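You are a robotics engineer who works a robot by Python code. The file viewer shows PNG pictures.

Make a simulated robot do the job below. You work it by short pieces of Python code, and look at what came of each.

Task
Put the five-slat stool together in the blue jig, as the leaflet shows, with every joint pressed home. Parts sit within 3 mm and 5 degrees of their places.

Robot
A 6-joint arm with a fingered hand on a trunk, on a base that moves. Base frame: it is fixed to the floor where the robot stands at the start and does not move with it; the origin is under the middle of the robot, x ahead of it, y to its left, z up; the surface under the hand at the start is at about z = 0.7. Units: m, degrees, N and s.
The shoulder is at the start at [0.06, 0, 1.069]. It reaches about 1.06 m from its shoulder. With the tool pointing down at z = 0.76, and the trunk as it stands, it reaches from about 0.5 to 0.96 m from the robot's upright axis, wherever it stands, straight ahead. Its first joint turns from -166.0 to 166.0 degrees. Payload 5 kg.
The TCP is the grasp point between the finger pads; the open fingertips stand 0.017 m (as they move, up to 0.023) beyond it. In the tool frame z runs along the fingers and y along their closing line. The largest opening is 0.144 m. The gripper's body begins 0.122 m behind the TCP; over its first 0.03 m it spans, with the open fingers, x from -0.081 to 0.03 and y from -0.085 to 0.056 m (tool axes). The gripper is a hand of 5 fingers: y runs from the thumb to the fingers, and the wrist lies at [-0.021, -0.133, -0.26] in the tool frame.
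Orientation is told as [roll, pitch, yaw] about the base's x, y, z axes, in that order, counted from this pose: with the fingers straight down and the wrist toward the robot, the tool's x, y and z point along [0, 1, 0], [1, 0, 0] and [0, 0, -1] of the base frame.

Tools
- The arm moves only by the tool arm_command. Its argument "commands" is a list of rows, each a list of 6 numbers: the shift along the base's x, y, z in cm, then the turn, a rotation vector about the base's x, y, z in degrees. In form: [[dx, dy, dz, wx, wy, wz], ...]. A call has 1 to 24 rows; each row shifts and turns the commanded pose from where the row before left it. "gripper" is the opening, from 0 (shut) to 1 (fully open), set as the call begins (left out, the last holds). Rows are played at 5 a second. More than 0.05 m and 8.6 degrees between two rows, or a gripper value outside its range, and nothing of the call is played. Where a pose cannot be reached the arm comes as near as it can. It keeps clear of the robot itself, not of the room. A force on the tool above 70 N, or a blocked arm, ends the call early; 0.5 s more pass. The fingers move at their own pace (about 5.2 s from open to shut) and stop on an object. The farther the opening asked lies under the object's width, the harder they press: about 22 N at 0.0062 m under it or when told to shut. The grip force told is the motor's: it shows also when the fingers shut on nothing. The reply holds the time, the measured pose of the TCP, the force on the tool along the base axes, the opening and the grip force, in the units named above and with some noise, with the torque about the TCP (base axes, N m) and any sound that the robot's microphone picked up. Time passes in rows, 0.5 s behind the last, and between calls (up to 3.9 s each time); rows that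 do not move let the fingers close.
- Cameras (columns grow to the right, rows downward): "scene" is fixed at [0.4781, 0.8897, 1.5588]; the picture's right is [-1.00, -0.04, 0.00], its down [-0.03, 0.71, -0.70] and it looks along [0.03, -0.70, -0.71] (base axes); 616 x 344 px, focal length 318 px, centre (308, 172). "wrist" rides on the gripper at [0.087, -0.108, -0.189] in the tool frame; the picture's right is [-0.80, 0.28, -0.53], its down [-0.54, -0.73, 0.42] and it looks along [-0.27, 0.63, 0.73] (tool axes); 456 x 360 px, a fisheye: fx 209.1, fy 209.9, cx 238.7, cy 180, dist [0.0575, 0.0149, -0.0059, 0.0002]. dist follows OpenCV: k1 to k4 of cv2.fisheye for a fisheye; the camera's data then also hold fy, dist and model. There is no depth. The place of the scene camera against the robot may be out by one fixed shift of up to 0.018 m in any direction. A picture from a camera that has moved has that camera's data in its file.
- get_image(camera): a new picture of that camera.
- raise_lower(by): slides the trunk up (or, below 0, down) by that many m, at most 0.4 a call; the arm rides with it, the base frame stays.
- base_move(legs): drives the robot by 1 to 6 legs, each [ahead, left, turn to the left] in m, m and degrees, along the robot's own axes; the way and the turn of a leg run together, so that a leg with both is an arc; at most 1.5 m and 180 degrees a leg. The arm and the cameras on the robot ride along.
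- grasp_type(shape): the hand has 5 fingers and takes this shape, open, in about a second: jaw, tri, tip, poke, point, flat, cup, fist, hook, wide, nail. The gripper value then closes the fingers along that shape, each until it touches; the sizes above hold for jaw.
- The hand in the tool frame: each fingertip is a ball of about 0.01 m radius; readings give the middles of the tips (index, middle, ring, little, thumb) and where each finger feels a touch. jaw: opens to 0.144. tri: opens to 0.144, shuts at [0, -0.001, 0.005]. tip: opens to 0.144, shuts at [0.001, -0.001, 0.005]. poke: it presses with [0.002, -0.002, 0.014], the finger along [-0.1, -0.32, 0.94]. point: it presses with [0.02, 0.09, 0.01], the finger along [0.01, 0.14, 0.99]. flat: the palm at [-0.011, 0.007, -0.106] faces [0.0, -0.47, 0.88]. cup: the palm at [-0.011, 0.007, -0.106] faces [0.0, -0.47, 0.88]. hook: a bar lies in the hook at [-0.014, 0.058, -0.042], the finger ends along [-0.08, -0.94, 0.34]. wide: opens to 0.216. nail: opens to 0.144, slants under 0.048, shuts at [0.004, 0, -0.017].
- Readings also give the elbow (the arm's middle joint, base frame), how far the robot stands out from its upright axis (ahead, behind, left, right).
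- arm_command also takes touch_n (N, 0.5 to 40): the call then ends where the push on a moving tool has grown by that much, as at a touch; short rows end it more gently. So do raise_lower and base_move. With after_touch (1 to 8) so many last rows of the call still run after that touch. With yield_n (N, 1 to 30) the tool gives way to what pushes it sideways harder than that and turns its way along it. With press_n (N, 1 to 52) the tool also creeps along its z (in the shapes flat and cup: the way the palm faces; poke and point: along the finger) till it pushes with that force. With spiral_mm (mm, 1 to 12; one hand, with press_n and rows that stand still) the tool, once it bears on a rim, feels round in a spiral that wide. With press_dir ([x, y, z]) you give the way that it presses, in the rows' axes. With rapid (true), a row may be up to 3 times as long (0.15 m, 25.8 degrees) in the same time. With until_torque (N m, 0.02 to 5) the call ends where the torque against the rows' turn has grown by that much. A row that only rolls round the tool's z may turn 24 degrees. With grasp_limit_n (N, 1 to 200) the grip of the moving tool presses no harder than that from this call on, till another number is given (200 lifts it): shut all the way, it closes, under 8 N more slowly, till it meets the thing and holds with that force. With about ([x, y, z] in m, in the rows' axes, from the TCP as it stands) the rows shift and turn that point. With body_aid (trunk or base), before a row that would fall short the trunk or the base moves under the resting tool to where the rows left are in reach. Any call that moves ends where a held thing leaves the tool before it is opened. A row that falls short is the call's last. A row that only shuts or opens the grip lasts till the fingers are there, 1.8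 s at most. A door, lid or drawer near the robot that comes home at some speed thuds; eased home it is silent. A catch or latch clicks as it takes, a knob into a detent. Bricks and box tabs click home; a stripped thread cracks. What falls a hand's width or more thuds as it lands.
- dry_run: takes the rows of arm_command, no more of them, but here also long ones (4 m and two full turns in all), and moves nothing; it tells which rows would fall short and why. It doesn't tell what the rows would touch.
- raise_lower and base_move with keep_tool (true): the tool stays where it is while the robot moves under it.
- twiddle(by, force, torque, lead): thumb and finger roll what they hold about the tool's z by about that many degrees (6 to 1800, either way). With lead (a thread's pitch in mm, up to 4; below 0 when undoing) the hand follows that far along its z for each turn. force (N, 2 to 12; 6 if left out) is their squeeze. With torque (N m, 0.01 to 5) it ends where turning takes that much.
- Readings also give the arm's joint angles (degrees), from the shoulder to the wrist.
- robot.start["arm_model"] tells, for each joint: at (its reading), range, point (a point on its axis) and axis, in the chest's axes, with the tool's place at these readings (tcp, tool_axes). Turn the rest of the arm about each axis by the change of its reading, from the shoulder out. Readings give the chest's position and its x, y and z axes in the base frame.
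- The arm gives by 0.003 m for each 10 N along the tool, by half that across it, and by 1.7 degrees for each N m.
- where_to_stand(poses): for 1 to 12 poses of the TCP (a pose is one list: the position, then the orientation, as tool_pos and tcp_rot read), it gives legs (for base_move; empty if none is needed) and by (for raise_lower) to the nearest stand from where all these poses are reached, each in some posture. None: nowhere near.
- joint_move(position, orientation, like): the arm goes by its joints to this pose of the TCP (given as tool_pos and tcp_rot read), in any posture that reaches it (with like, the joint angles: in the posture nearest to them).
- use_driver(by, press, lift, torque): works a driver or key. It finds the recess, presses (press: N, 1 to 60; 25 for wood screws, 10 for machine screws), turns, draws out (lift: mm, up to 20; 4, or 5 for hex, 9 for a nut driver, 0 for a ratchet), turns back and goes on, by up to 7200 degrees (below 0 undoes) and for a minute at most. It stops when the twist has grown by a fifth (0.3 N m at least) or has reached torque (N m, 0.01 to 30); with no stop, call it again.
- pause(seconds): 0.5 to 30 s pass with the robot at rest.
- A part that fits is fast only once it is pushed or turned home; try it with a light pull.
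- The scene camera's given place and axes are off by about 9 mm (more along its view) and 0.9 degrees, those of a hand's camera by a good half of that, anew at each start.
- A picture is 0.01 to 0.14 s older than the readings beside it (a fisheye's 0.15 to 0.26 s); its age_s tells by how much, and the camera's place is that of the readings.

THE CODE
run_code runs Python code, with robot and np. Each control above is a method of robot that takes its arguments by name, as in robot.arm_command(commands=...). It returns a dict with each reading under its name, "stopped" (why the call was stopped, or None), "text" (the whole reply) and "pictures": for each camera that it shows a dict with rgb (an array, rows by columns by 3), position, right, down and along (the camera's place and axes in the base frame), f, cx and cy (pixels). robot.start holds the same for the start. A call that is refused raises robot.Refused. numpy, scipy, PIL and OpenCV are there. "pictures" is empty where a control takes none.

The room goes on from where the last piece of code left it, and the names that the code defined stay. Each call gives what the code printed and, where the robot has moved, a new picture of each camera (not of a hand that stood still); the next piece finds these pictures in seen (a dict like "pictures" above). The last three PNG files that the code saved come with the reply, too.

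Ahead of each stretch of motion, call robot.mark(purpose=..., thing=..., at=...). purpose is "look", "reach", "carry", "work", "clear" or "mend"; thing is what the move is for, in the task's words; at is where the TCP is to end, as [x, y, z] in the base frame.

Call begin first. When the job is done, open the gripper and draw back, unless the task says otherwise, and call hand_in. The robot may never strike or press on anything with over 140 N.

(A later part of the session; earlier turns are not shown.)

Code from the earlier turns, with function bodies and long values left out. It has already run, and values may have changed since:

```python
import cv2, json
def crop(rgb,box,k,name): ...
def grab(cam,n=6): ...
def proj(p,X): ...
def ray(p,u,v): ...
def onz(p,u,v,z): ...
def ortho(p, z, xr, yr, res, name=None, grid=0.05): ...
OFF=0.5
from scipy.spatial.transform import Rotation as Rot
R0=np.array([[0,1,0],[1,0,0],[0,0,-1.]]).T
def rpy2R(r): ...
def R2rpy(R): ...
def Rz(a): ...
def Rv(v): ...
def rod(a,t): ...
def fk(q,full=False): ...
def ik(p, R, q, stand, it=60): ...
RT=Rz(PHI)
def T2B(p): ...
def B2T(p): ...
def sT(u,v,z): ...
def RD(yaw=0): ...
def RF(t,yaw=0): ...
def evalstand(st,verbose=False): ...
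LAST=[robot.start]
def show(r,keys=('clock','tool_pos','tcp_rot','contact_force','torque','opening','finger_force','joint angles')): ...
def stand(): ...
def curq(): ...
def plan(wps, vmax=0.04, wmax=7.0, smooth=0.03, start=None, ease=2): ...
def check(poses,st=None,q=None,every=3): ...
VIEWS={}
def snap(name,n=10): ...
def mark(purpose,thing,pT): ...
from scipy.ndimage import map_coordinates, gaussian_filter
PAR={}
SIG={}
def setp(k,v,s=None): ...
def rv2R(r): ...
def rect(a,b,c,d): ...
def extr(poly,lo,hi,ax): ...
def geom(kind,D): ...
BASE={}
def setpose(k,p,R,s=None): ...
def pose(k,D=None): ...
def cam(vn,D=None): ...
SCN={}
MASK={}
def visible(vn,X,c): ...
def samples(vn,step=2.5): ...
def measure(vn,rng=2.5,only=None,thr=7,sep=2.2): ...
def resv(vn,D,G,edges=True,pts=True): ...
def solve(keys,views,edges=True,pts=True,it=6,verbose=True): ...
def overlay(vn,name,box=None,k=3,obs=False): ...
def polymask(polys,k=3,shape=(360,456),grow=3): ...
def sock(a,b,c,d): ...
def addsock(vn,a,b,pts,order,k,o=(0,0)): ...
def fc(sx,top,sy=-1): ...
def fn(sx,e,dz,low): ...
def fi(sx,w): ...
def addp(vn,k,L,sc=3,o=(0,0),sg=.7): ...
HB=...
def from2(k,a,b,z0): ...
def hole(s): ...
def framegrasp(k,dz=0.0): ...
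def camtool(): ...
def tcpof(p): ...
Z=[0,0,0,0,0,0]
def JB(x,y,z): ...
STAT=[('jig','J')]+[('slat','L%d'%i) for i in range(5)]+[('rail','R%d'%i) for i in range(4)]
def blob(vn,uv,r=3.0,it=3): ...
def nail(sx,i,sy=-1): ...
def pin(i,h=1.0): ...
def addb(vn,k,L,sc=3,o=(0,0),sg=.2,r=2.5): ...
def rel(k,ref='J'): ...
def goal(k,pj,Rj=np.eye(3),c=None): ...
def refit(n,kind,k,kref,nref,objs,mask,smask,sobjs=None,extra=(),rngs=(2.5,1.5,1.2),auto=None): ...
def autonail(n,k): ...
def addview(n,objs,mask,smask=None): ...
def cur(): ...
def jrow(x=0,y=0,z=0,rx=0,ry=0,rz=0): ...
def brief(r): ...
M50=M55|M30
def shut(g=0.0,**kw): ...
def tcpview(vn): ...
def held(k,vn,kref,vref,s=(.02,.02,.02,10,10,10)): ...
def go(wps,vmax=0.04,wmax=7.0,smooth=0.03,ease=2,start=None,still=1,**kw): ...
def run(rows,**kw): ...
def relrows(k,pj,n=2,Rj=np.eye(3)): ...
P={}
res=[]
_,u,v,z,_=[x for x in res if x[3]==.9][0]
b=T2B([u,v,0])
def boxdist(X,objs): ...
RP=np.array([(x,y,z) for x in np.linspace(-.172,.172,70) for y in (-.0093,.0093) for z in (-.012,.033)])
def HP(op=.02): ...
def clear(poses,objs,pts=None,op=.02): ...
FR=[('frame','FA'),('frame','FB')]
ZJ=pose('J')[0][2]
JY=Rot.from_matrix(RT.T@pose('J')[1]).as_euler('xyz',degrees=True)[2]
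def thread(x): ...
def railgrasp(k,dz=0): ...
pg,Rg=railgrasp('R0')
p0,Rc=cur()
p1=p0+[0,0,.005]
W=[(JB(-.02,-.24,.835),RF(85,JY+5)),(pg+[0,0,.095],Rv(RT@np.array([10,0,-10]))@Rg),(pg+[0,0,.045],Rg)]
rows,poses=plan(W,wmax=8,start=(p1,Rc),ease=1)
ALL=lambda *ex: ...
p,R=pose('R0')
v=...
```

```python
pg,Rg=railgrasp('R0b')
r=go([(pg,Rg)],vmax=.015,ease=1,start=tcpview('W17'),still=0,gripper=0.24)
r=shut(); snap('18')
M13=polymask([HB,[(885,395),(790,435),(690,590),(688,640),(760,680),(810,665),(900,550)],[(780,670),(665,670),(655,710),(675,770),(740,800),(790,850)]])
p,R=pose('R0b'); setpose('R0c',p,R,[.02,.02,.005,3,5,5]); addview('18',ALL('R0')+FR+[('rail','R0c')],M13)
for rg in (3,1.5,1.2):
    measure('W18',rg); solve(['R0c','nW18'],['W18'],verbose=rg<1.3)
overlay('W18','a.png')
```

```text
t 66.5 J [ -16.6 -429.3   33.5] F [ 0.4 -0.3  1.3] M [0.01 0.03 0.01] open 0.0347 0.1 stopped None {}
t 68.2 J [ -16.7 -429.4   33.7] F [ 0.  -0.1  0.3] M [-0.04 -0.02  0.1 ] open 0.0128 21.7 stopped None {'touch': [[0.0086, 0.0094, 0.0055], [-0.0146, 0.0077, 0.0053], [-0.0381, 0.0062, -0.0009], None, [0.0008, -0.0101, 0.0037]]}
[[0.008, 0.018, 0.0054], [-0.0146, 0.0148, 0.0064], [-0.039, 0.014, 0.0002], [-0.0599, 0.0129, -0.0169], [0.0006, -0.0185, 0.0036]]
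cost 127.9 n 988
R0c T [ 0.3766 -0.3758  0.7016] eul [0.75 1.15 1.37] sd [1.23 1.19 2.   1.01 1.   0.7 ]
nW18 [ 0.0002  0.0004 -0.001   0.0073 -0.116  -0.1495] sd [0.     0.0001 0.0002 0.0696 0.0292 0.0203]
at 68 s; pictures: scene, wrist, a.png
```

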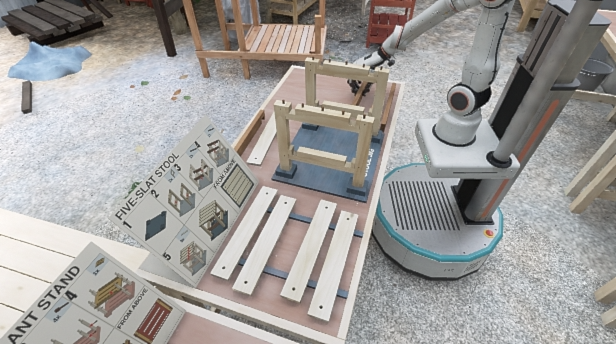

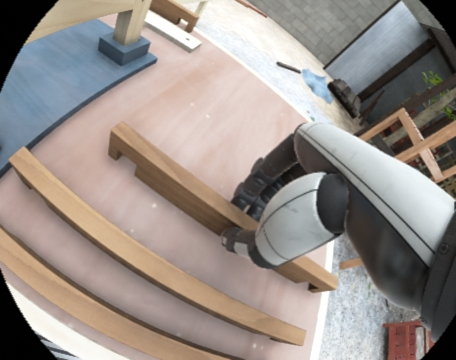

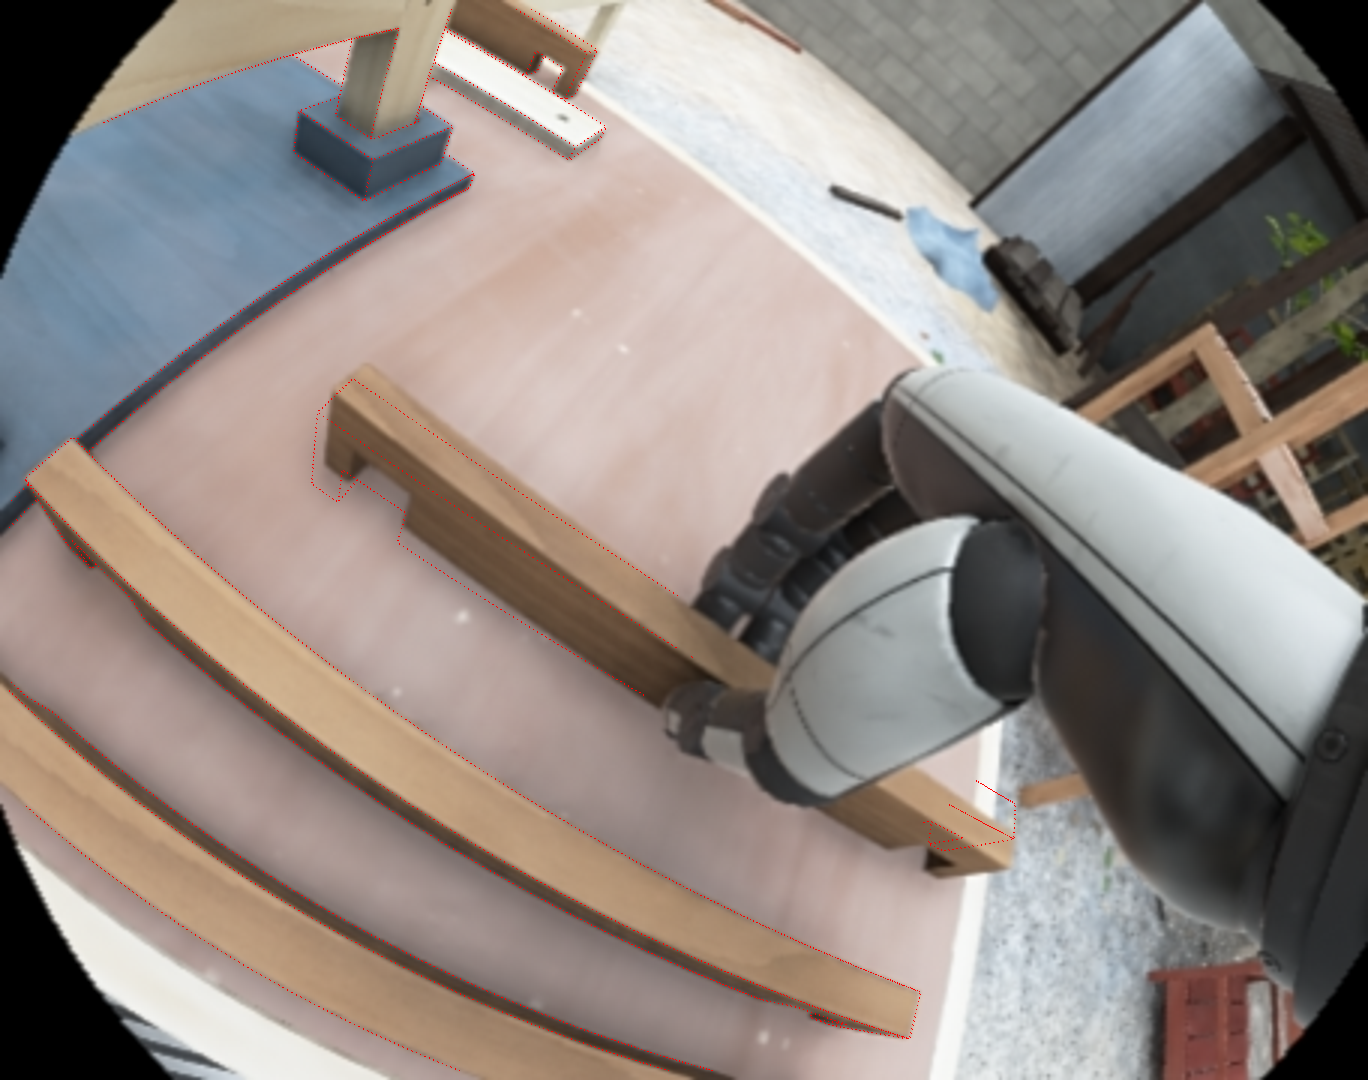

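```python
def coarse(vn,k,sd,iters=12,N=300,seed=0):
    # cross-entropy search of one part's pose on oriented edge strength; sd in the part's own axes
    rs=np.random.RandomState(seed); c=cam(vn); im=VIEWS[vn]['rgb'].astype(float); kind=[a for a,b in SCN[vn] if b==k][0]
    s=[q for q in samples(vn,2) if q['k']==k][0]; E=geom(kind,PAR)[0][s['I']]; X=E[:,0]+(E[:,1]-E[:,0])*s['T'][:,None]; n=s['n']
    cnt=np.bincount(s['I'])[s['I']]; w=1/np.sqrt(cnt); p,R=pose(k); mu=np.zeros(6); C=np.diag(np.array(sd,float)**2); best=(-1,mu)
    for it in range(iters):
        sg=max(.8,2.5*(1-it/(iters*.7))); gx=gaussian_filter(im,(sg,sg,0),order=(0,1,0))*sg; gy=gaussian_filter(im,(sg,sg,0),order=(1,0,0))*sg
        D=rs.multivariate_normal(mu,C,N*(4 if it==0 else 1)); Rr=Rot.from_rotvec(D[:,3:],degrees=True).as_matrix()
        Y=(np.einsum('nij,mj->nmi',Rr,X)+D[:,None,:3])@R.T+p; uv=(proj(c,Y)-OFF).astype(np.float32)
        a=cv2.remap(gx.astype(np.float32),uv[...,0],uv[...,1],cv2.INTER_LINEAR); b=cv2.remap(gy.astype(np.float32),uv[...,0],uv[...,1],cv2.INTER_LINEAR)
        g=np.linalg.norm(a*n[None,:,0,None]+b*n[None,:,1,None],axis=2); t=np.linalg.norm(-a*n[None,:,1,None]+b*n[None,:,0,None],axis=2)
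        sc=(np.tanh(np.maximum(g-t,0)/20)*w).sum(1)/w.sum(); el=D[np.argsort(-sc)[:N//10]]; mu=el.mean(0); C=.75*np.cov(el.T)+.25*C*(it>0)+np.diag((np.array(sd)*.03)**2)
    sig=SIG[k].copy(); setpose(k,p+R@mu[:3],R@Rv(mu[3:]),sig); print('coarse',k,np.round(mu*[1e3,1e3,1e3,1,1,1],1),round(sc.max(),2))
def intool(k,vn):
    a,A=tcpview(vn); p,R=pose(k); B=A@R0.T; return np.round(B.T@(p-a)*1000,1),np.round(Rot.from_matrix(B.T@R).as_euler('xyz',degrees=True),2)
p,R=pose('R0b'); setpose('R0c',p,R@Rz(-4),[.02,.02,.005,3,5,5]); coarse('W18','R0c',[.002,.002,.001,.5,1,2])
for rg in (2,1.2):
    measure('W18',rg); solve(['R0c','nW18'],['W18'],verbose=rg<1.3)
print(intool('R0c','W18'))
p0,_=cur()
W=[(p0+[0,0,.09],Rg),(T2B([.47,-.36,1.09]),RD(28))]
rows,poses=plan(W,ease=1); check(poses); print(clear(poses,FR+ALL('R0'),RP))
```

```text
coarse R0c [-1.2  0.9 -0.2 -0.3  1.1 -0.6] 0.72
cost 123.4 n 1142
R0c T [ 0.3741 -0.3726  0.7004] eul [-0.36  1.8  -3.56] sd [0.4  0.48 0.64 0.29 0.31 0.21]
nW18 [ 0.0002  0.0004 -0.001   0.0027 -0.1154 -0.1495] sd [0.     0.0001 0.0002 0.0698 0.0292 0.0203]
(array([  0.6,  -3.5, -33.6]), array([-0.49,  1.9 , -4.56]))
0 [ 0.375 -0.369  0.754] [ 51.  -4. 135.  44.  31. -87.] 0.0 0.059 6
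3 [ 0.389 -0.368  0.863] [ 50. -10. 124.  23.  48. -74.] 0.0 0.087 7
6 [ 0.426 -0.364  0.968] [ 49.  -6. 105.  13.  69. -79.] 0.0 0.12 7
9 [ 0.464 -0.361  1.073] [ 47.   4.  80.   4.  91. -87.] 0.0 0.103 9
10 [ 0.47 -0.36  1.09] [ 47.   6.  75.   3.  95. -89.] 0.0 0.097 5
(array([ 42.,  61.,  89., 123., 160., 196., 230., 231., 235., 240., 244.]), array([ 56.,  58.,  75.,  99., 101., 101.,  99., 100., 102., 108., 115.]))
at 68 s; pictures: none, as the robot has not moved
```

```python
mark('carry','first low rail',B2T(JB(.092,0,ZJ+.13)))
r=go(W,ease=1,still=0)
bx,by,bh=LAST[0]['robot x, y, heading']; b=T2B([-.19,-.10,0])
r=brief(robot.base_move(legs=[[float(b[0]-bx),float(b[1]-by),0]])); print(r['robot x, y, heading'],r['chest position'])
r=go([(JB(.035,0.003,ZJ+.385),RD(JY+53+4.5))],ease=1)
snap('19'); held('R0d','W19','R0c','W18'); addview('19',ALL('R0')+FR+[('rail','R0d')],M13); SCN['S19']=[('jig','J')]+FR+[('rail','R0d')]
overlay('W19','a.png');overlay('S19','b.png',(240,20,430,215),6)
```

```text
t 70.9 J [  78.7 -419.1  387. ] F [ 0.1 -0.6 -0.9] M [ 0.01  0.07 -0.01] open 0.0122 22.1 stopped None {'touch': [[0.008, 0.0094, 0.0049], [-0.0144, 0.0073, 0.0065], [-0.038, 0.0045, 0.0004], None, [0.0, -0.0097, 0.004]]}
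t 72.4 J [  -9.9 -313.2  387.5] F [-0.2 -0.5 -1. ] M [-0.02  0.02 -0.01] open 0.0122 22.2 stopped None {'touch': [[0.0089, 0.0098, 0.0048], [-0.0149, 0.0078, 0.006], [-0.0376, 0.0052, -0.0001], None, [0.0, -0.0108, 0.0045]]}
[-0.2116, -0.0411, 0.1] [-0.2089, -0.0449, 0.8984]
t 75.3 J [ 34.5   3.7 384.8] F [ 0.8  0.2 -0.5] M [ 0.03 -0.01  0.01] open 0.0125 21.6 stopped None {'touch': [[0.0086, 0.0082, 0.0052], [-0.015, 0.0065, 0.0051], [-0.0376, 0.0046, 0.0007], None, [-0.0005, -0.0101, 0.0036]]}
at 75 s; pictures: scene, wrist, a.png, b.png
```

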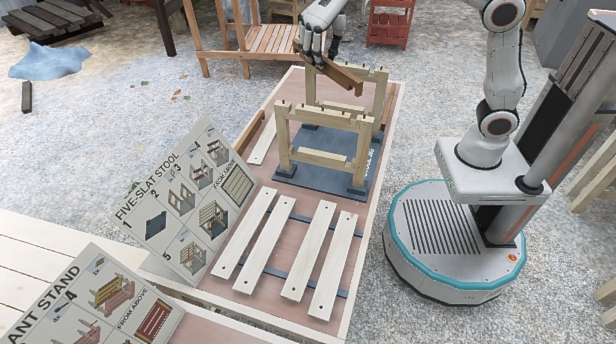

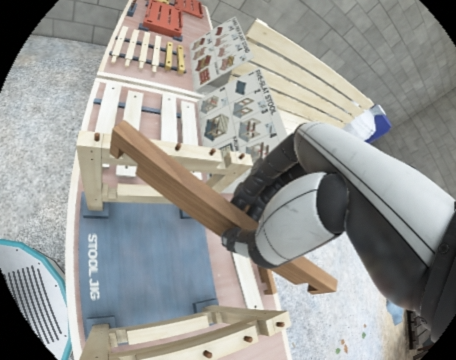

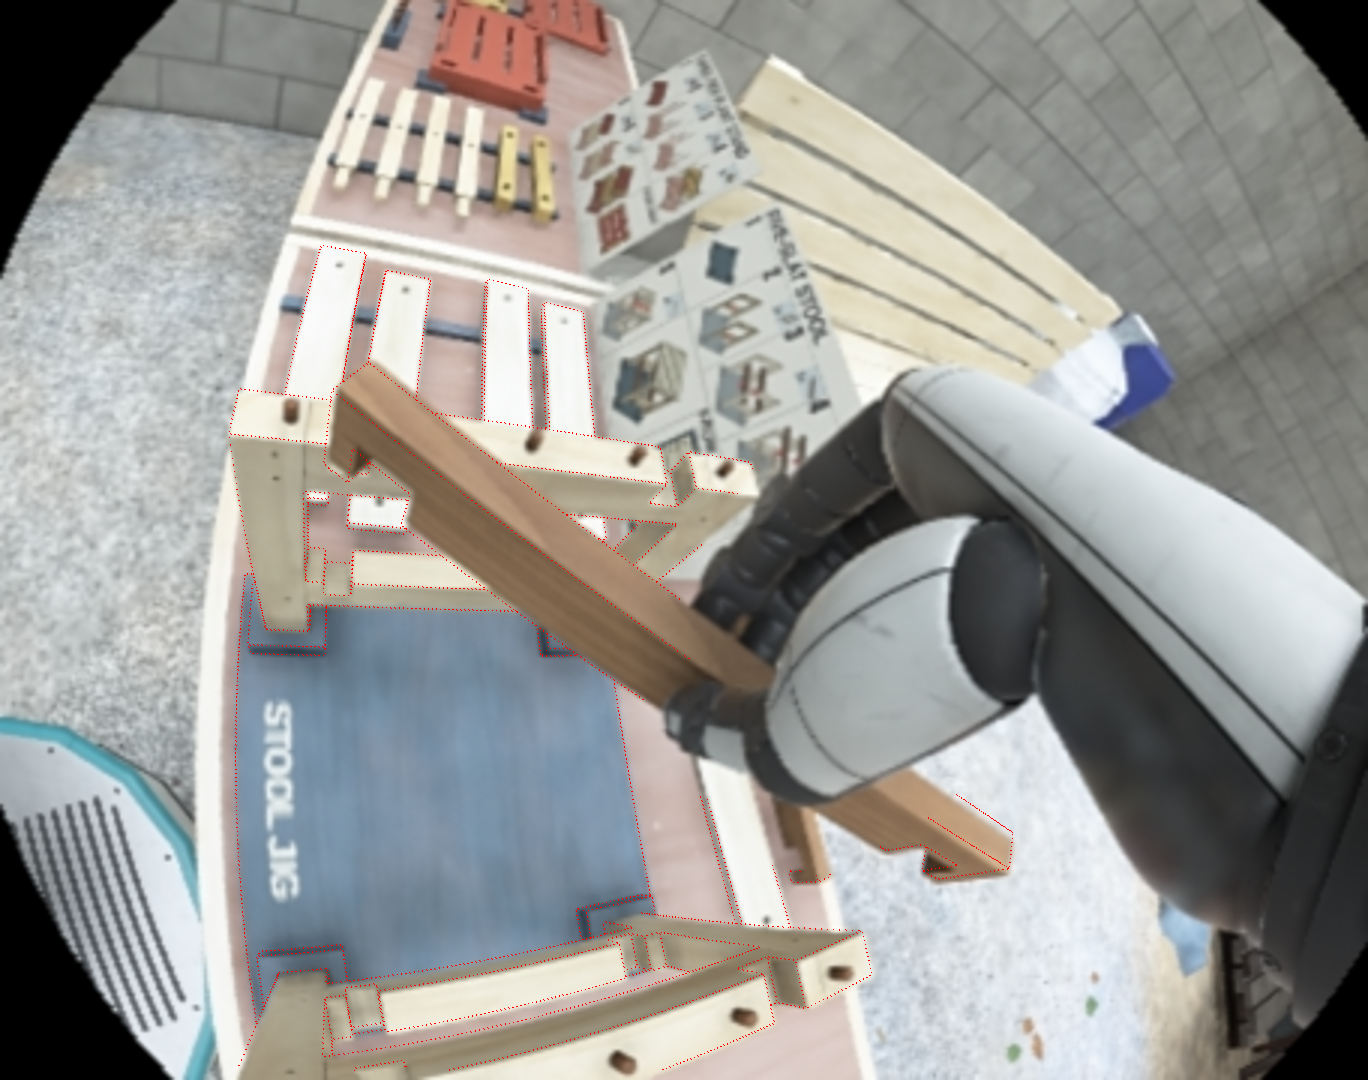

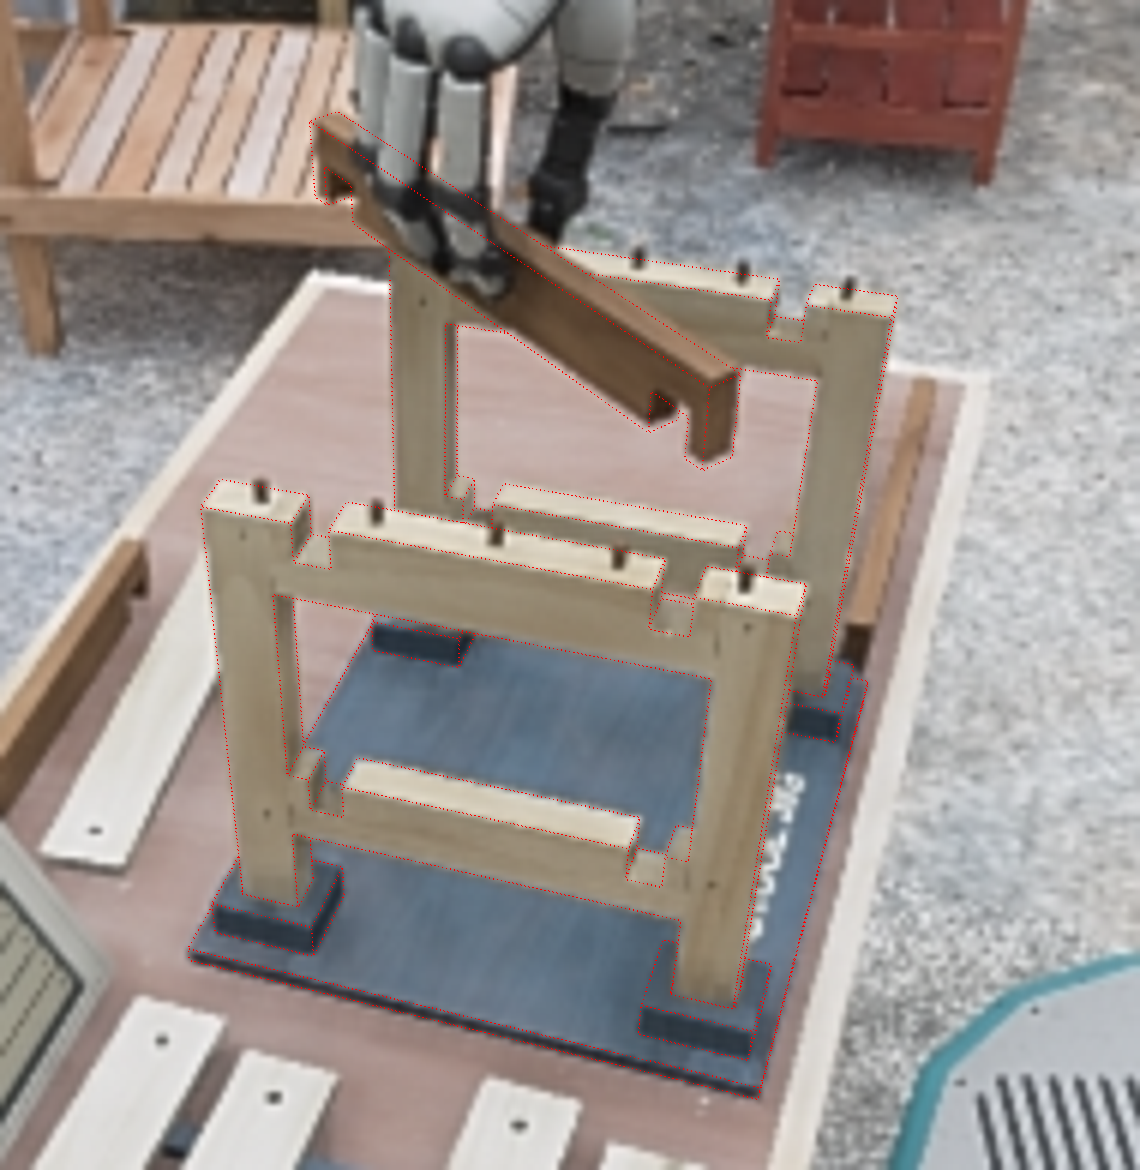

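```python
HB2=[(885,395),(900,370),(960,362),(1020,378),(1368,600),(1368,1080),(1230,1080),(1230,930),(1150,890),(1080,790),(1030,705),(900,772),(820,805),(775,800),(740,770),(775,680),(800,610),(870,550)]
M13=polymask([HB2,[(885,395),(775,470),(700,570),(688,615),(760,665),(810,665),(900,550)],[(780,680),(675,678),(660,710),(675,755),(740,780),(790,790)]],grow=2)
def smask(vn,op=.02):
    a,A=tcpof(VIEWS['W'+vn[1:]]); c=cam(vn); m=np.zeros((344,616),np.uint8); H=HP(op); X=H[:,:3]@A.T+a; uv=proj(c,X); d=(X-c['position'])@c['along']
    for u,rr in zip(uv,(H[:,3]+.006)/d*c['f']): cv2.circle(m,(int(u[0]),int(u[1])),int(rr+1),1,-1)
    return m|MASK['S1']
MASK['W19']=M13; MASK['S19']=smask('S19')
for rg in (2.5,1.5,1.2):
    for v in ('W19','S19'): measure(v,rg)
    solve(['R0d','nW19'],['W19','S19'],verbose=rg<1.3)
print(intool('R0d','W19'),rel('R0d'))
# rail poses in jig axes: x,y,z(bottom),yaw
RPR=np.array([(x,y,z) for y in np.linspace(-.172,.172,70) for x in (-.0093,.0093) for z in (0,.045)])
def rpose(x,y,z,a): pJ,RJ=pose('J'); return pJ+RJ@np.array([x,y,z]),RJ@Rz(a)
def TH(v): return [(v[0],0,.19,52),(v[1],v[2],.18,38),(v[3],v[4],.177,24),(v[5],v[6],.175,10),(v[5],0,.17,0)]
def cst(v):
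    w=[rpose(*t) for t in TH(v)]; _,ps=plan(w[1:],vmax=.012,wmax=2.5,smooth=.015,start=w[0],ease=0)
    return -min(boxdist(RPR@R.T+p,FR).min() for p,R in ps)+.03*np.abs(v).sum()
for v in ([.035,.03,.02,.012,.03,0,.01],[.035,.035,.03,.015,.04,0,.02],[.04,.04,.03,.0,.035,0,.01],[.04,.04,.035,.005,.04,0,.015],[.04,.035,.035,-.005,.03,0,.01]): print(v,cst(np.array(v))-.03*np.abs(v).sum())
```

```text
cost 107.3 n 1172
R0d T [0.4424 0.0601 1.0548] eul [ 0.81  0.77 51.17] sd [0.33 0.35 0.3  0.17 0.22 0.09]
nW19 [ 0.0003  0.0008 -0.0009  0.0713 -0.0363 -0.0472] sd [0.0002 0.0002 0.0002 0.041  0.0392 0.0258]
(array([ -0.3,  -5.1, -31.9]), array([ 0.72,  0.9 , -4.83])) (array([0.04040578, 0.00035119, 0.35273528]), array([ 0.80566552,  0.76832826, 52.39794004]))
[0.035, 0.03, 0.02, 0.012, 0.03, 0, 0.01] -0.006946575374106709
[0.035, 0.035, 0.03, 0.015, 0.04, 0, 0.02] -0.015504048361228378
[0.04, 0.04, 0.03, 0.0, 0.035, 0, 0.01] -0.014836850121949813
[0.04, 0.04, 0.035, 0.005, 0.04, 0, 0.015] -0.018652187839809358
[0.04, 0.035, 0.035, -0.005, 0.03, 0, 0.01] -0.018369587597289308
at 75 s; pictures: none, as the robot has not moved
```

```python
NX=.0918
def thread(k,c,x):
    T=[(.04,0,.195,52),(.04,.035,.18,38),(.005,.04,.177,24),(x*.25,.015,.172,10),(x*.8,0,.166,0),(x,0,.158,0),(x,0,.149,0)]
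    return [goal(k,t[:3],Rz(t[3]),c=c) for t in T]
def heldpts(k,c,pts):
    p,R=pose(k); return (pts@R.T+p-c[0])@c[1]
c=tcpview('W19'); W=thread('R0d',c,NX); rows,poses=plan(W,vmax=.022,wmax=4.5,smooth=.012,start=c,ease=1); print(len(rows)); check(poses); print(*clear(poses,FR,heldpts('R0d',c,RPR)),sep='\n')
print(robot.dry_run(commands=rows[:24])['text'])
```

```text
22
0 [0.438 0.063 1.076] [ 13.  12.  70.   3.  90. -81.] 0.0 0.09 3
3 [0.438 0.063 1.012] [ 13.  10.  82.   9.  79. -82.] 0.0 0.102 4
6 [0.437 0.063 0.948] [ 13.   9.  91.  15.  69. -85.] 0.0 0.109 3
9 [0.438 0.086 0.919] [  9.   7.  97.  16.  56. -70.] 0.0 0.104 8
12 [0.419 0.103 0.912] [  4.   2. 105.   8.  45. -45.] 0.0 0.086 9
15 [0.415 0.093 0.908] [  1.  -1. 108.  -6.  40. -19.] 0.0 0.077 8
18 [0.453 0.072 0.903] [  1.   4. 104. -19.  40.   2.] 0.0 0.079 6
21 [0.493 0.064 0.883] [  2.  11.  99. -23.  40.   8.] 0.0001 0.079 1
[111. 103.  94.  83.  72.  66.  63.  60.  64.  54.  46.  44.  44.  44.  49.  59.  65.  63.  58.  54.  52.  45.]
[39. 25. 22. 20. 21. 20. 21. 26. 22. 22. 24. 20. 23. 30. 35. 33. 32. 30. 27. 24. 16.  8.]
every row is in reach
fingertips at the last pose, as now bent (base frame): [[0.51, -0.068, 0.879], [0.503, -0.092, 0.879], [0.496, -0.114, 0.885], [0.492, -0.134, 0.902], [0.474, -0.069, 0.88]]
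at 75 s; pictures: scene, wrist
```

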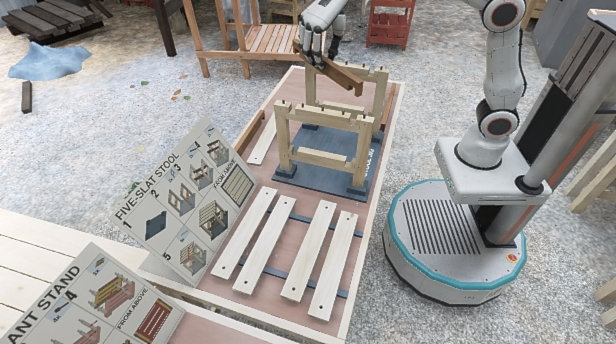

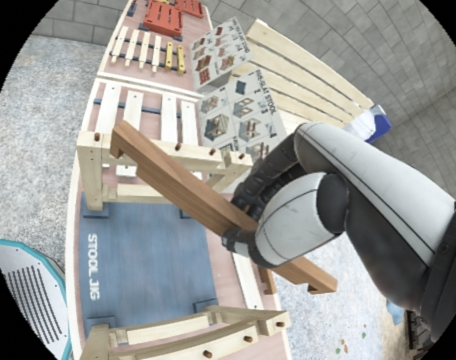

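```python
rows,poses=plan(W,vmax=.023,wmax=4.7,smooth=.012,start=c,ease=3); print(len(rows))
r=run(rows+[Z])
def refit(n,kind,k,kref,nref,objs,mask,sobjs,extra=(),rngs=(2.5,1.5,1.2),auto=None,op=.02,crs=None):
    held(k,'W'+n,kref,'W'+nref); addview(n,objs+[(kind,k)],mask); MASK['S'+n]=smask('S'+n,op); SCN['S'+n]=sobjs+[(kind,k)]
    if crs is not None: coarse('W'+n,k,crs)
    for rg in rngs:
        for v in ('W'+n,'S'+n): measure(v,rg)
        if auto: auto(n,k)
        solve([k,'nW'+n]+list(extra),['W'+n,'S'+n],verbose=rg==rngs[-1])
    for kk in [k]+[e for e in extra if e in BASE]: a,b=rel(kk); print('rel',kk,np.round(a*1000,1),np.round(b,2))
    print('in tool',intool(k,'W'+n))
SJ=[('jig','J')]
snap('20'); refit('20','rail','R0e','R0d','19',ALL('R0')+FR,M13,SJ+FR)
overlay('W20','a.png');overlay('S20','b.png',(240,20,430,215),6)
```

```text
23
t 80.6 J [ 90.8   6.3 182.1] F [-0.2  0.  -1.4] M [-0.04  0.02 -0.06] open 0.0115 22.0 stopped None {'touch': [[0.0091, 0.0092, 0.0063], [-0.016, 0.0066, 0.0044], [-0.0381, 0.0056, -0.0005], None, [-0.0001, -0.0109, 0.0043]]}
cost 198.5 n 1359
R0e T [0.4929 0.059  0.8504] eul [-2.32 -0.24 -1.14] sd [0.45 0.64 0.65 0.36 0.31 0.25]
nW20 [-0.0002 -0.0013  0.0011 -0.235   0.093   0.4819] sd [0.0001 0.     0.0001 0.0222 0.0246 0.0256]
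rel R0e [ 90.9   0.4 148.4] [-2.32 -0.24  0.09]
in tool (array([  0.5,  -4.6, -33.9]), array([-1.47,  0.36, -5.29]))
at 81 s; pictures: scene, wrist, a.png, b.png
```

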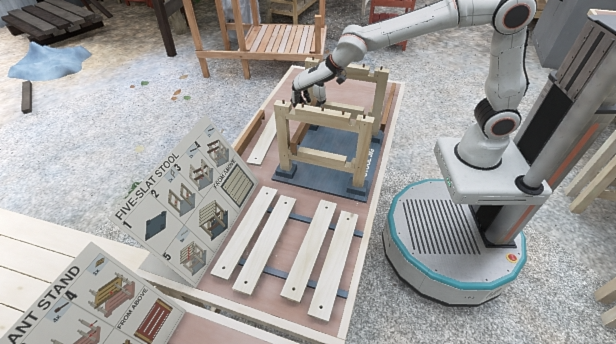

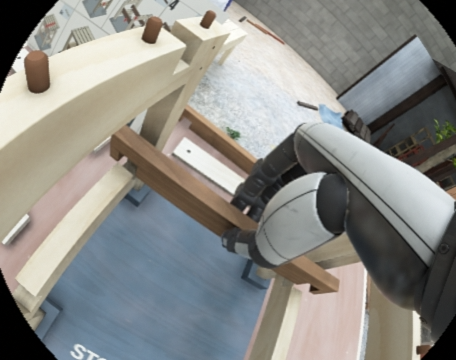

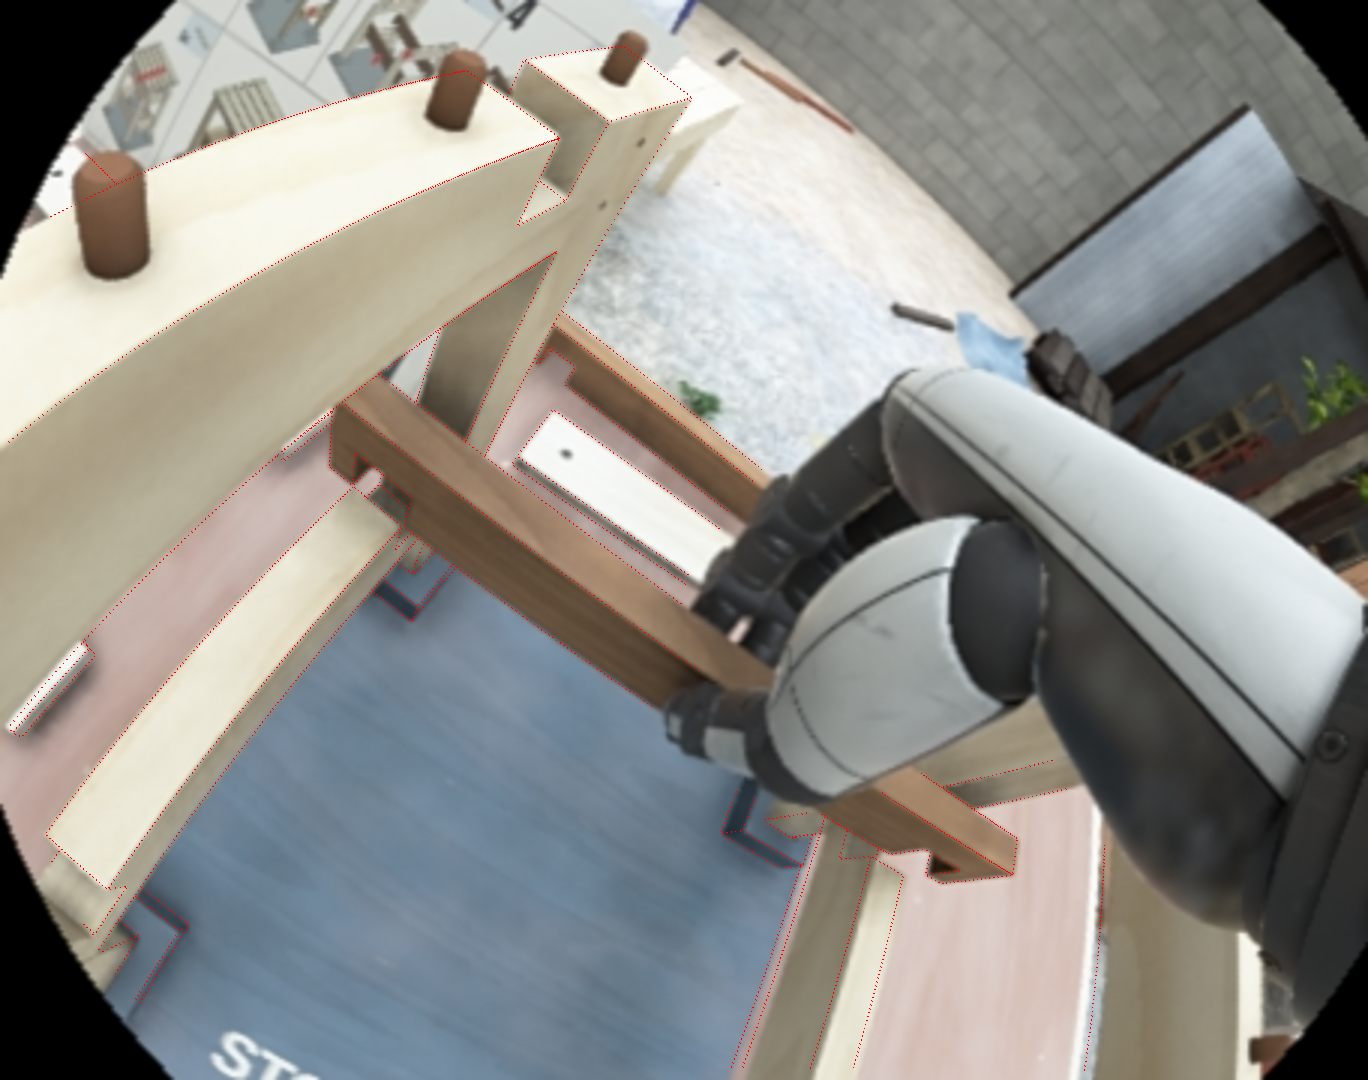

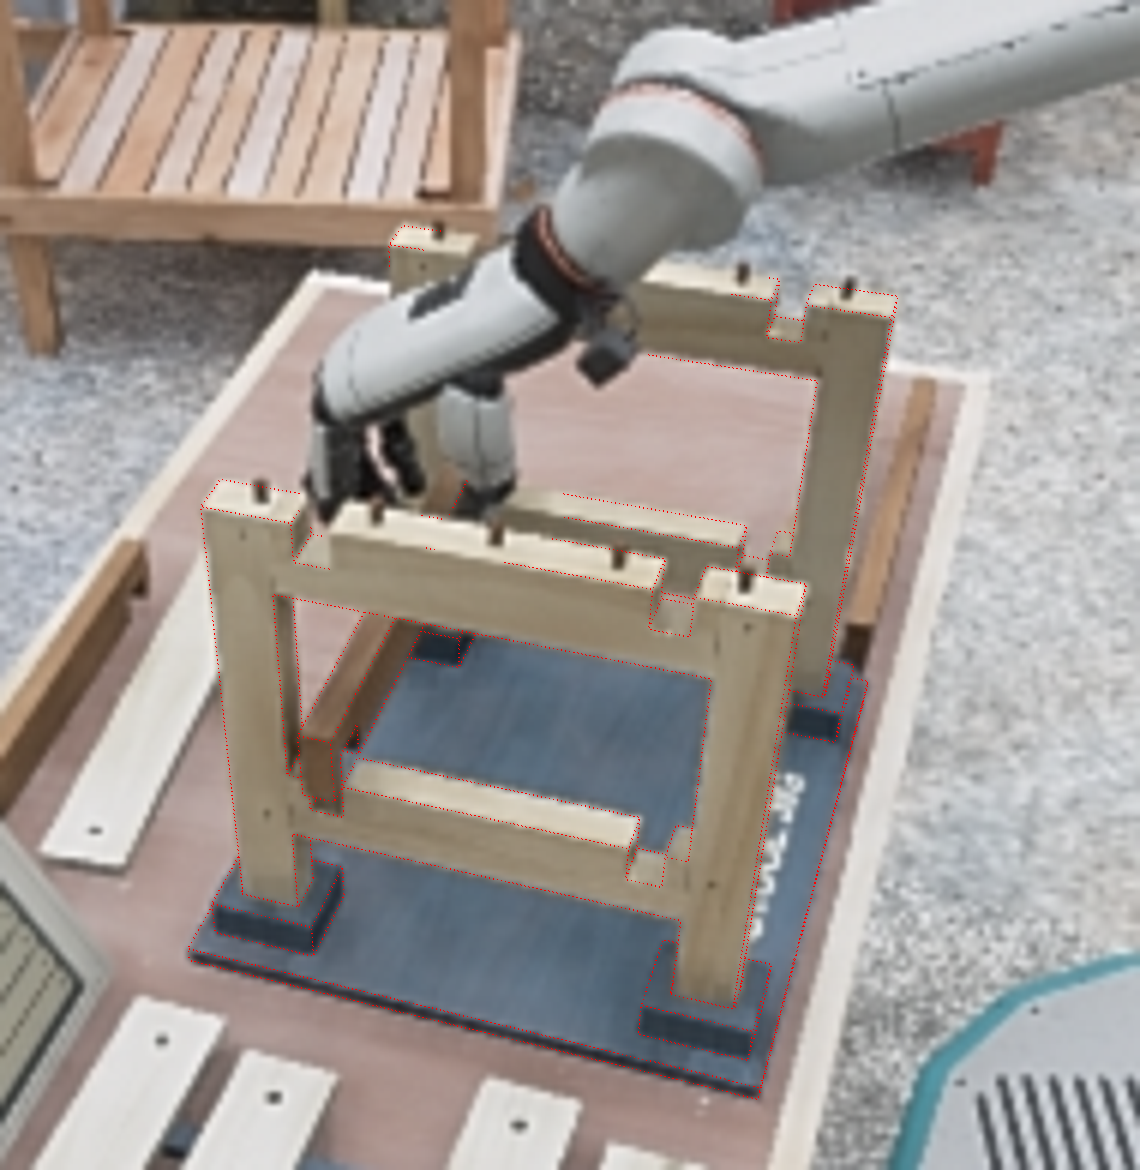

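```python
for v in ('nW20','nW19','nW18','nW17'): SIG[v][:]=[.0015]*3+[.25]*3
MASK['W18']=M13
VV=['W0','W2','W3','W4','S1','W7','S7','W8','S8','W15','S15','W17','W18','W19','S19','W20','S20']
KEYS=['cw','cs','iw','is','jig','frame','slat','rail','nail','J','F1','F2','F1a','F1b','FA','FB','F2d','R0b','R0c','R0d','R0e']+['n'+v for v in VV if v[0]=='W']+['L%d'%i for i in range(5)]+['R%d'%i for i in range(4)]
for it in range(2):
    for v in VV: measure(v,1.5 if it==0 else 1.2)
    solve(KEYS,VV,it=3,verbose=it==1)
for k in ('FA','FB','R0e'): a,b=rel(k); print(k,np.round(a*1000,1),np.round(b,2))
print(intool('R0c','W18'),intool('R0d','W19'),intool('R0e','W20'))
overlay('W20','a.png',(90,100,190,220),10,obs=True);overlay('W20','b.png',(230,230,370,340),9,obs=True)
```

```text
cost 1174.6 n 12364
cw [-0.0001  0.0024 -0.0035  0.5256 -0.1219  0.1078] sd [0.0007 0.0007 0.0007 0.0859 0.0946 0.071 ]
cs [ 0.0159 -0.0156  0.0194 -0.4148 -0.1033  1.0608] sd [0.0015 0.0014 0.0033 0.0981 0.1003 0.0556]
iw [-0.0009  0.2025 -0.1151 -0.0005  0.0014] sd [0.0008 0.3208 0.2926 0.0005 0.0004]
is [ 0.001 -0.041 -0.197] sd [0.003  0.4651 0.4327]
jig [0.2648 0.2907 0.0375 0.0271 0.0642 0.0538 0.0357 0.3503 0.3797 0.0105] sd [0.0004 0.0004 0.0003 0.0003 0.0002 0.0002 0.0002 0.0006 0.0006 0.0002]
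frame [0.2995 0.3001 0.0256 0.0355 0.0456 0.1304 0.0451 0.0916 0.02   0.0231 0.0917 0.0229] sd [0.0004 0.0005 0.0001 0.0001 0.0001 0.0004 0.0001 0.0002 0.0002 0.0001 0.0002 0.0002]
slat [0.3445 0.0565 0.0117 0.2906 0.004 ] sd [0.0006 0.0002 0.0002 0.0005 0.02  ]
rail [0.3431 0.0183 0.0448 0.2902 0.0273 0.0229] sd [0.0006 0.0001 0.0001 0.0006 0.0004 0.0003]
nail [0.1282 0.2883 0.2661 0.1187 0.0966] sd [0.0002 0.0005 0.0005 0.0004 0.0003]
J T [0.4023 0.0608 0.7022] eul [-0.    0.   -1.21] sd [0.68 0.54 0.7  0.01 0.01 0.06]
F1 T [ 0.5848 -0.6153  0.7397] eul [-90.     0.    -6.53] sd [1.02 1.07 0.71 0.01 0.01 0.08]
F2 T [ 0.5699 -0.5532  0.7137] eul [-90.    -0.    -6.49] sd [0.96 1.   0.73 0.01 0.01 0.08]
F1a T [0.4029 0.2045 0.7692] eul [-3.85  0.77 -1.69] sd [0.74 0.68 0.74 0.11 0.07 0.1 ]
F1b T [0.4053 0.2063 0.7449] eul [-0.21 -0.04 -1.31] sd [0.74 0.69 0.73 0.12 0.07 0.1 ]
FA T [0.4051 0.2072 0.7131] eul [ 0.15  0.04 -1.18] sd [0.74 0.63 0.75 0.06 0.06 0.08]
FB T [ 0.399  -0.0841  0.7134] eul [ 0.08  0.11 -1.08] sd [0.73 0.57 0.73 0.08 0.09 0.09]
F2d T [ 0.3987 -0.0836  0.7478] eul [-0.04 -0.2  -1.56] sd [0.71 0.62 0.73 0.11 0.07 0.1 ]
R0b T [ 0.3759 -0.3734  0.7016] eul [0.02 0.01 1.21] sd [0.82 0.85 0.75 0.1  0.09 0.11]
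R0c T [ 0.3747 -0.3728  0.7013] eul [ 0.07  1.47 -3.19] sd [0.88 0.85 0.91 0.29 0.29 0.2 ]
R0d T [0.4422 0.06   1.0548] eul [ 0.44  0.72 50.94] sd [0.78 0.71 0.73 0.19 0.23 0.13]
R0e T [0.4927 0.059  0.8502] eul [-1.85 -0.71 -0.98] sd [0.84 0.88 0.91 0.37 0.32 0.26]
nW0 [-0.0009  0.      0.0006  0.0413 -0.0325 -0.0666] sd [0.0008 0.0008 0.0007 0.0746 0.089  0.0714]
nW2 [-0.0006  0.0014 -0.0006 -0.0148 -0.0374 -0.097 ] sd [0.0006 0.0009 0.0006 0.0768 0.0846 0.0716]
nW3 [ 0.0003  0.0004  0.0013 -0.1134  0.0092 -0.092 ] sd [0.0007 0.001  0.0006 0.087  0.0929 0.0818]
nW4 [-0.0009  0.0007 -0.0008  0.2688  0.4317 -0.0971] sd [0.0009 0.0011 0.0006 0.1092 0.098  0.0908]
nW7 [-0.     -0.001  -0.0009  0.0467 -0.1122  0.086 ] sd [0.0006 0.0007 0.0006 0.0896 0.0802 0.0836]
nW8 [ 0.0014  0.001   0.0002  0.0853 -0.0647  0.0466] sd [0.0006 0.0007 0.0006 0.0794 0.0722 0.0764]
nW15 [-0.     -0.0006 -0.0004 -0.0569  0.0147 -0.0274] sd [0.0005 0.0006 0.0006 0.0708 0.0691 0.0704]
nW17 [0.0001 0.0009 0.0008 0.1484 0.043  0.0144] sd [0.0007 0.0008 0.0006 0.111  0.0766 0.08  ]
nW18 [ 0.0013  0.0002 -0.0005  0.1361 -0.1232 -0.0468] sd [0.0007 0.0008 0.0006 0.1188 0.0756 0.0804]
nW19 [ 0.0005  0.0002  0.0001  0.09    0.0147 -0.0965] sd [0.0008 0.0007 0.0006 0.0863 0.0859 0.0748]
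nW20 [ 0.0002 -0.001   0.0004 -0.1316 -0.0551  0.3675] sd [0.0006 0.0006 0.0005 0.0783 0.0758 0.0776]
L0 T [0.5689 0.4736 0.7136] eul [ 0.   -0.   -2.21] sd [1.04 0.92 0.96 0.01 0.01 0.15]
L1 T [0.4925 0.4939 0.7131] eul [ 0.   -0.   -1.75] sd [0.94 0.89 0.77 0.01 0.01 0.11]
L2 T [0.3588 0.4736 0.7142] eul [-0.   -0.   -2.61] sd [0.89 0.86 0.88 0.01 0.01 0.12]
L3 T [0.279  0.4983 0.7142] eul [-0.  -0.  -1.3] sd [0.87 0.94 0.99 0.01 0.01 0.11]
L4 T [0.6871 0.0225 0.7016] eul [0.   0.   3.64] sd [0.9  0.63 0.74 0.01 0.01 0.08]
R0 T [ 0.3758 -0.3734  0.7012] eul [0.   0.   1.14] sd [0.8  0.94 0.73 0.01 0.01 0.1 ]
R1 T [ 0.2903 -0.3211  0.7014] eul [-0.    0.   -3.02] sd [0.76 0.72 0.7  0.01 0.01 0.07]
R2 T [ 0.2348 -0.3144  0.7017] eul [ 0.   -0.   -0.96] sd [0.87 1.41 0.73 0.01 0.01 0.08]
R3 T [0.7561 0.0741 0.7015] eul [-0.   -0.    0.98] sd [1.07 0.71 0.79 0.01 0.01 0.1 ]
FA [ -0.4 146.4  10.9] [0.15 0.04 0.03]
FB [  -0.2 -144.9   11.2] [0.08 0.11 0.13]
R0e [ 90.3   0.1 148. ] [-1.85 -0.71  0.23]
(array([  0.1,  -3.8, -33.3]), array([-0.18,  1.54, -4.3 ])) (array([ -0.2,  -4.4, -33. ]), array([ 0.31,  0.81, -5.01])) (array([ -0.1,  -5. , -33.5]), array([-1.13, -0.01, -5.02]))
at 81 s; pictures: a.png, b.png
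```

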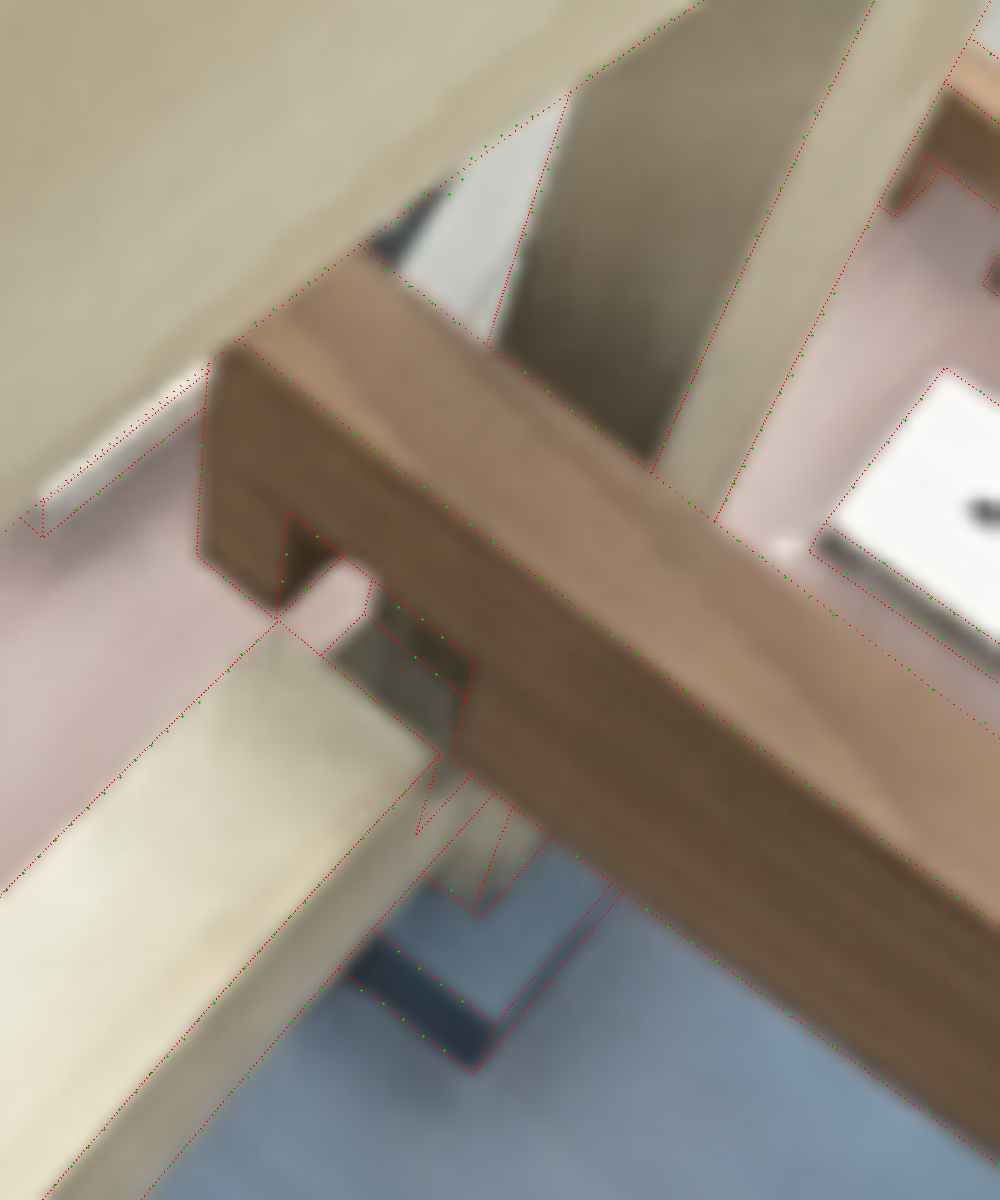

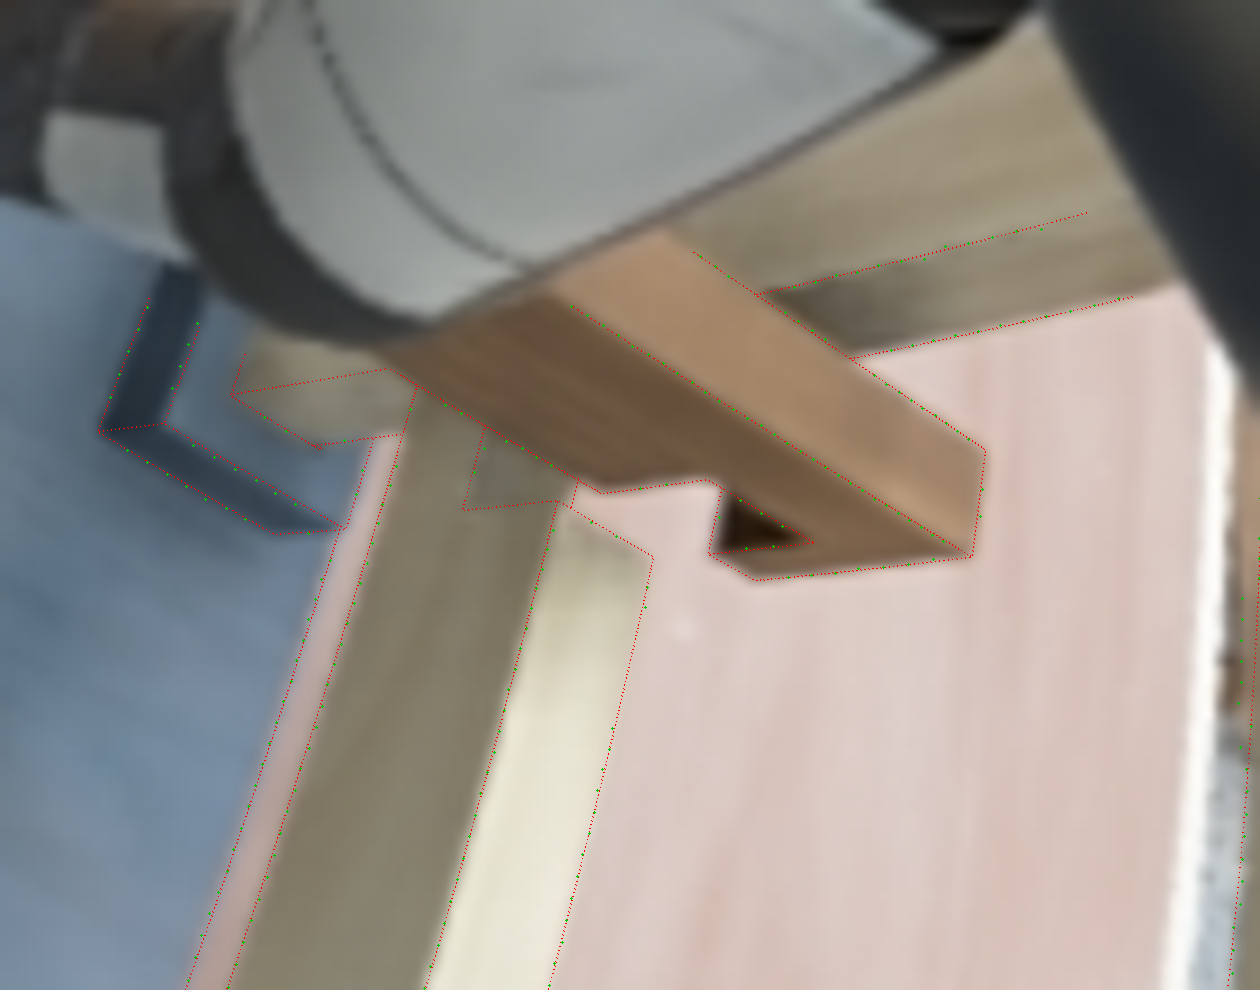

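```python
def ftarget(x,z):
    # mid point and yaw of the line between the same point of both frames, jig axes
    pJ,RJ=pose('J'); a,b=[RJ.T@(pose(k)[0]+pose(k)[1]@np.array([x,0,z])-pJ) for k in ('FA','FB')]
    return (a+b)/2,np.degrees(np.arctan2(-(a-b)[0],(a-b)[1])),np.linalg.norm(a-b)
m,ya,d=ftarget(.0917,.12); print(m,ya,d)
r=run(relrows('R0e',[m[0],m[1],.145],2,Rz(ya))+[Z])
snap('21'); refit('21','rail','R0f','R0e','20',ALL('R0')+FR,M13,SJ+FR)
overlay('W21','a.png',(90,100,190,220),10);overlay('W21','b.png',(230,230,370,340),9);overlay('S21','c.png',(275,110,325,170),18)
```

```text
[0.09156215 0.00062969 0.13093004] 0.057982640051517445 0.29104349088952924
t 81.2 J [ 91.9   5.4 178.6] F [ 0.  -0.1 -1.7] M [0.02 0.03 0.02] open 0.0115 21.6 stopped None {'touch': [[0.0092, 0.0084, 0.0064], [-0.0159, 0.0071, 0.0055], [-0.0381, 0.0055, -0.0001], None, [-0.0009, -0.0109, 0.0044]]}
cost 140.9 n 1428
R0f T [0.4928 0.059  0.8485] eul [-0.88  0.02 -1.23] sd [0.43 0.61 0.59 0.33 0.29 0.23]
nW21 [-0.0012  0.0009  0.0022 -0.4815 -0.0907 -0.2172] sd [0.0001 0.     0.0001 0.0196 0.0245 0.0246]
rel R0f [ 90.5   0.1 146.3] [-0.88  0.02 -0.02]
in tool (array([ -0.1,  -4.9, -33.6]), array([-1.14,  0.17, -4.77]))
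at 81 s; pictures: scene, wrist, a.png, b.png, c.png
```

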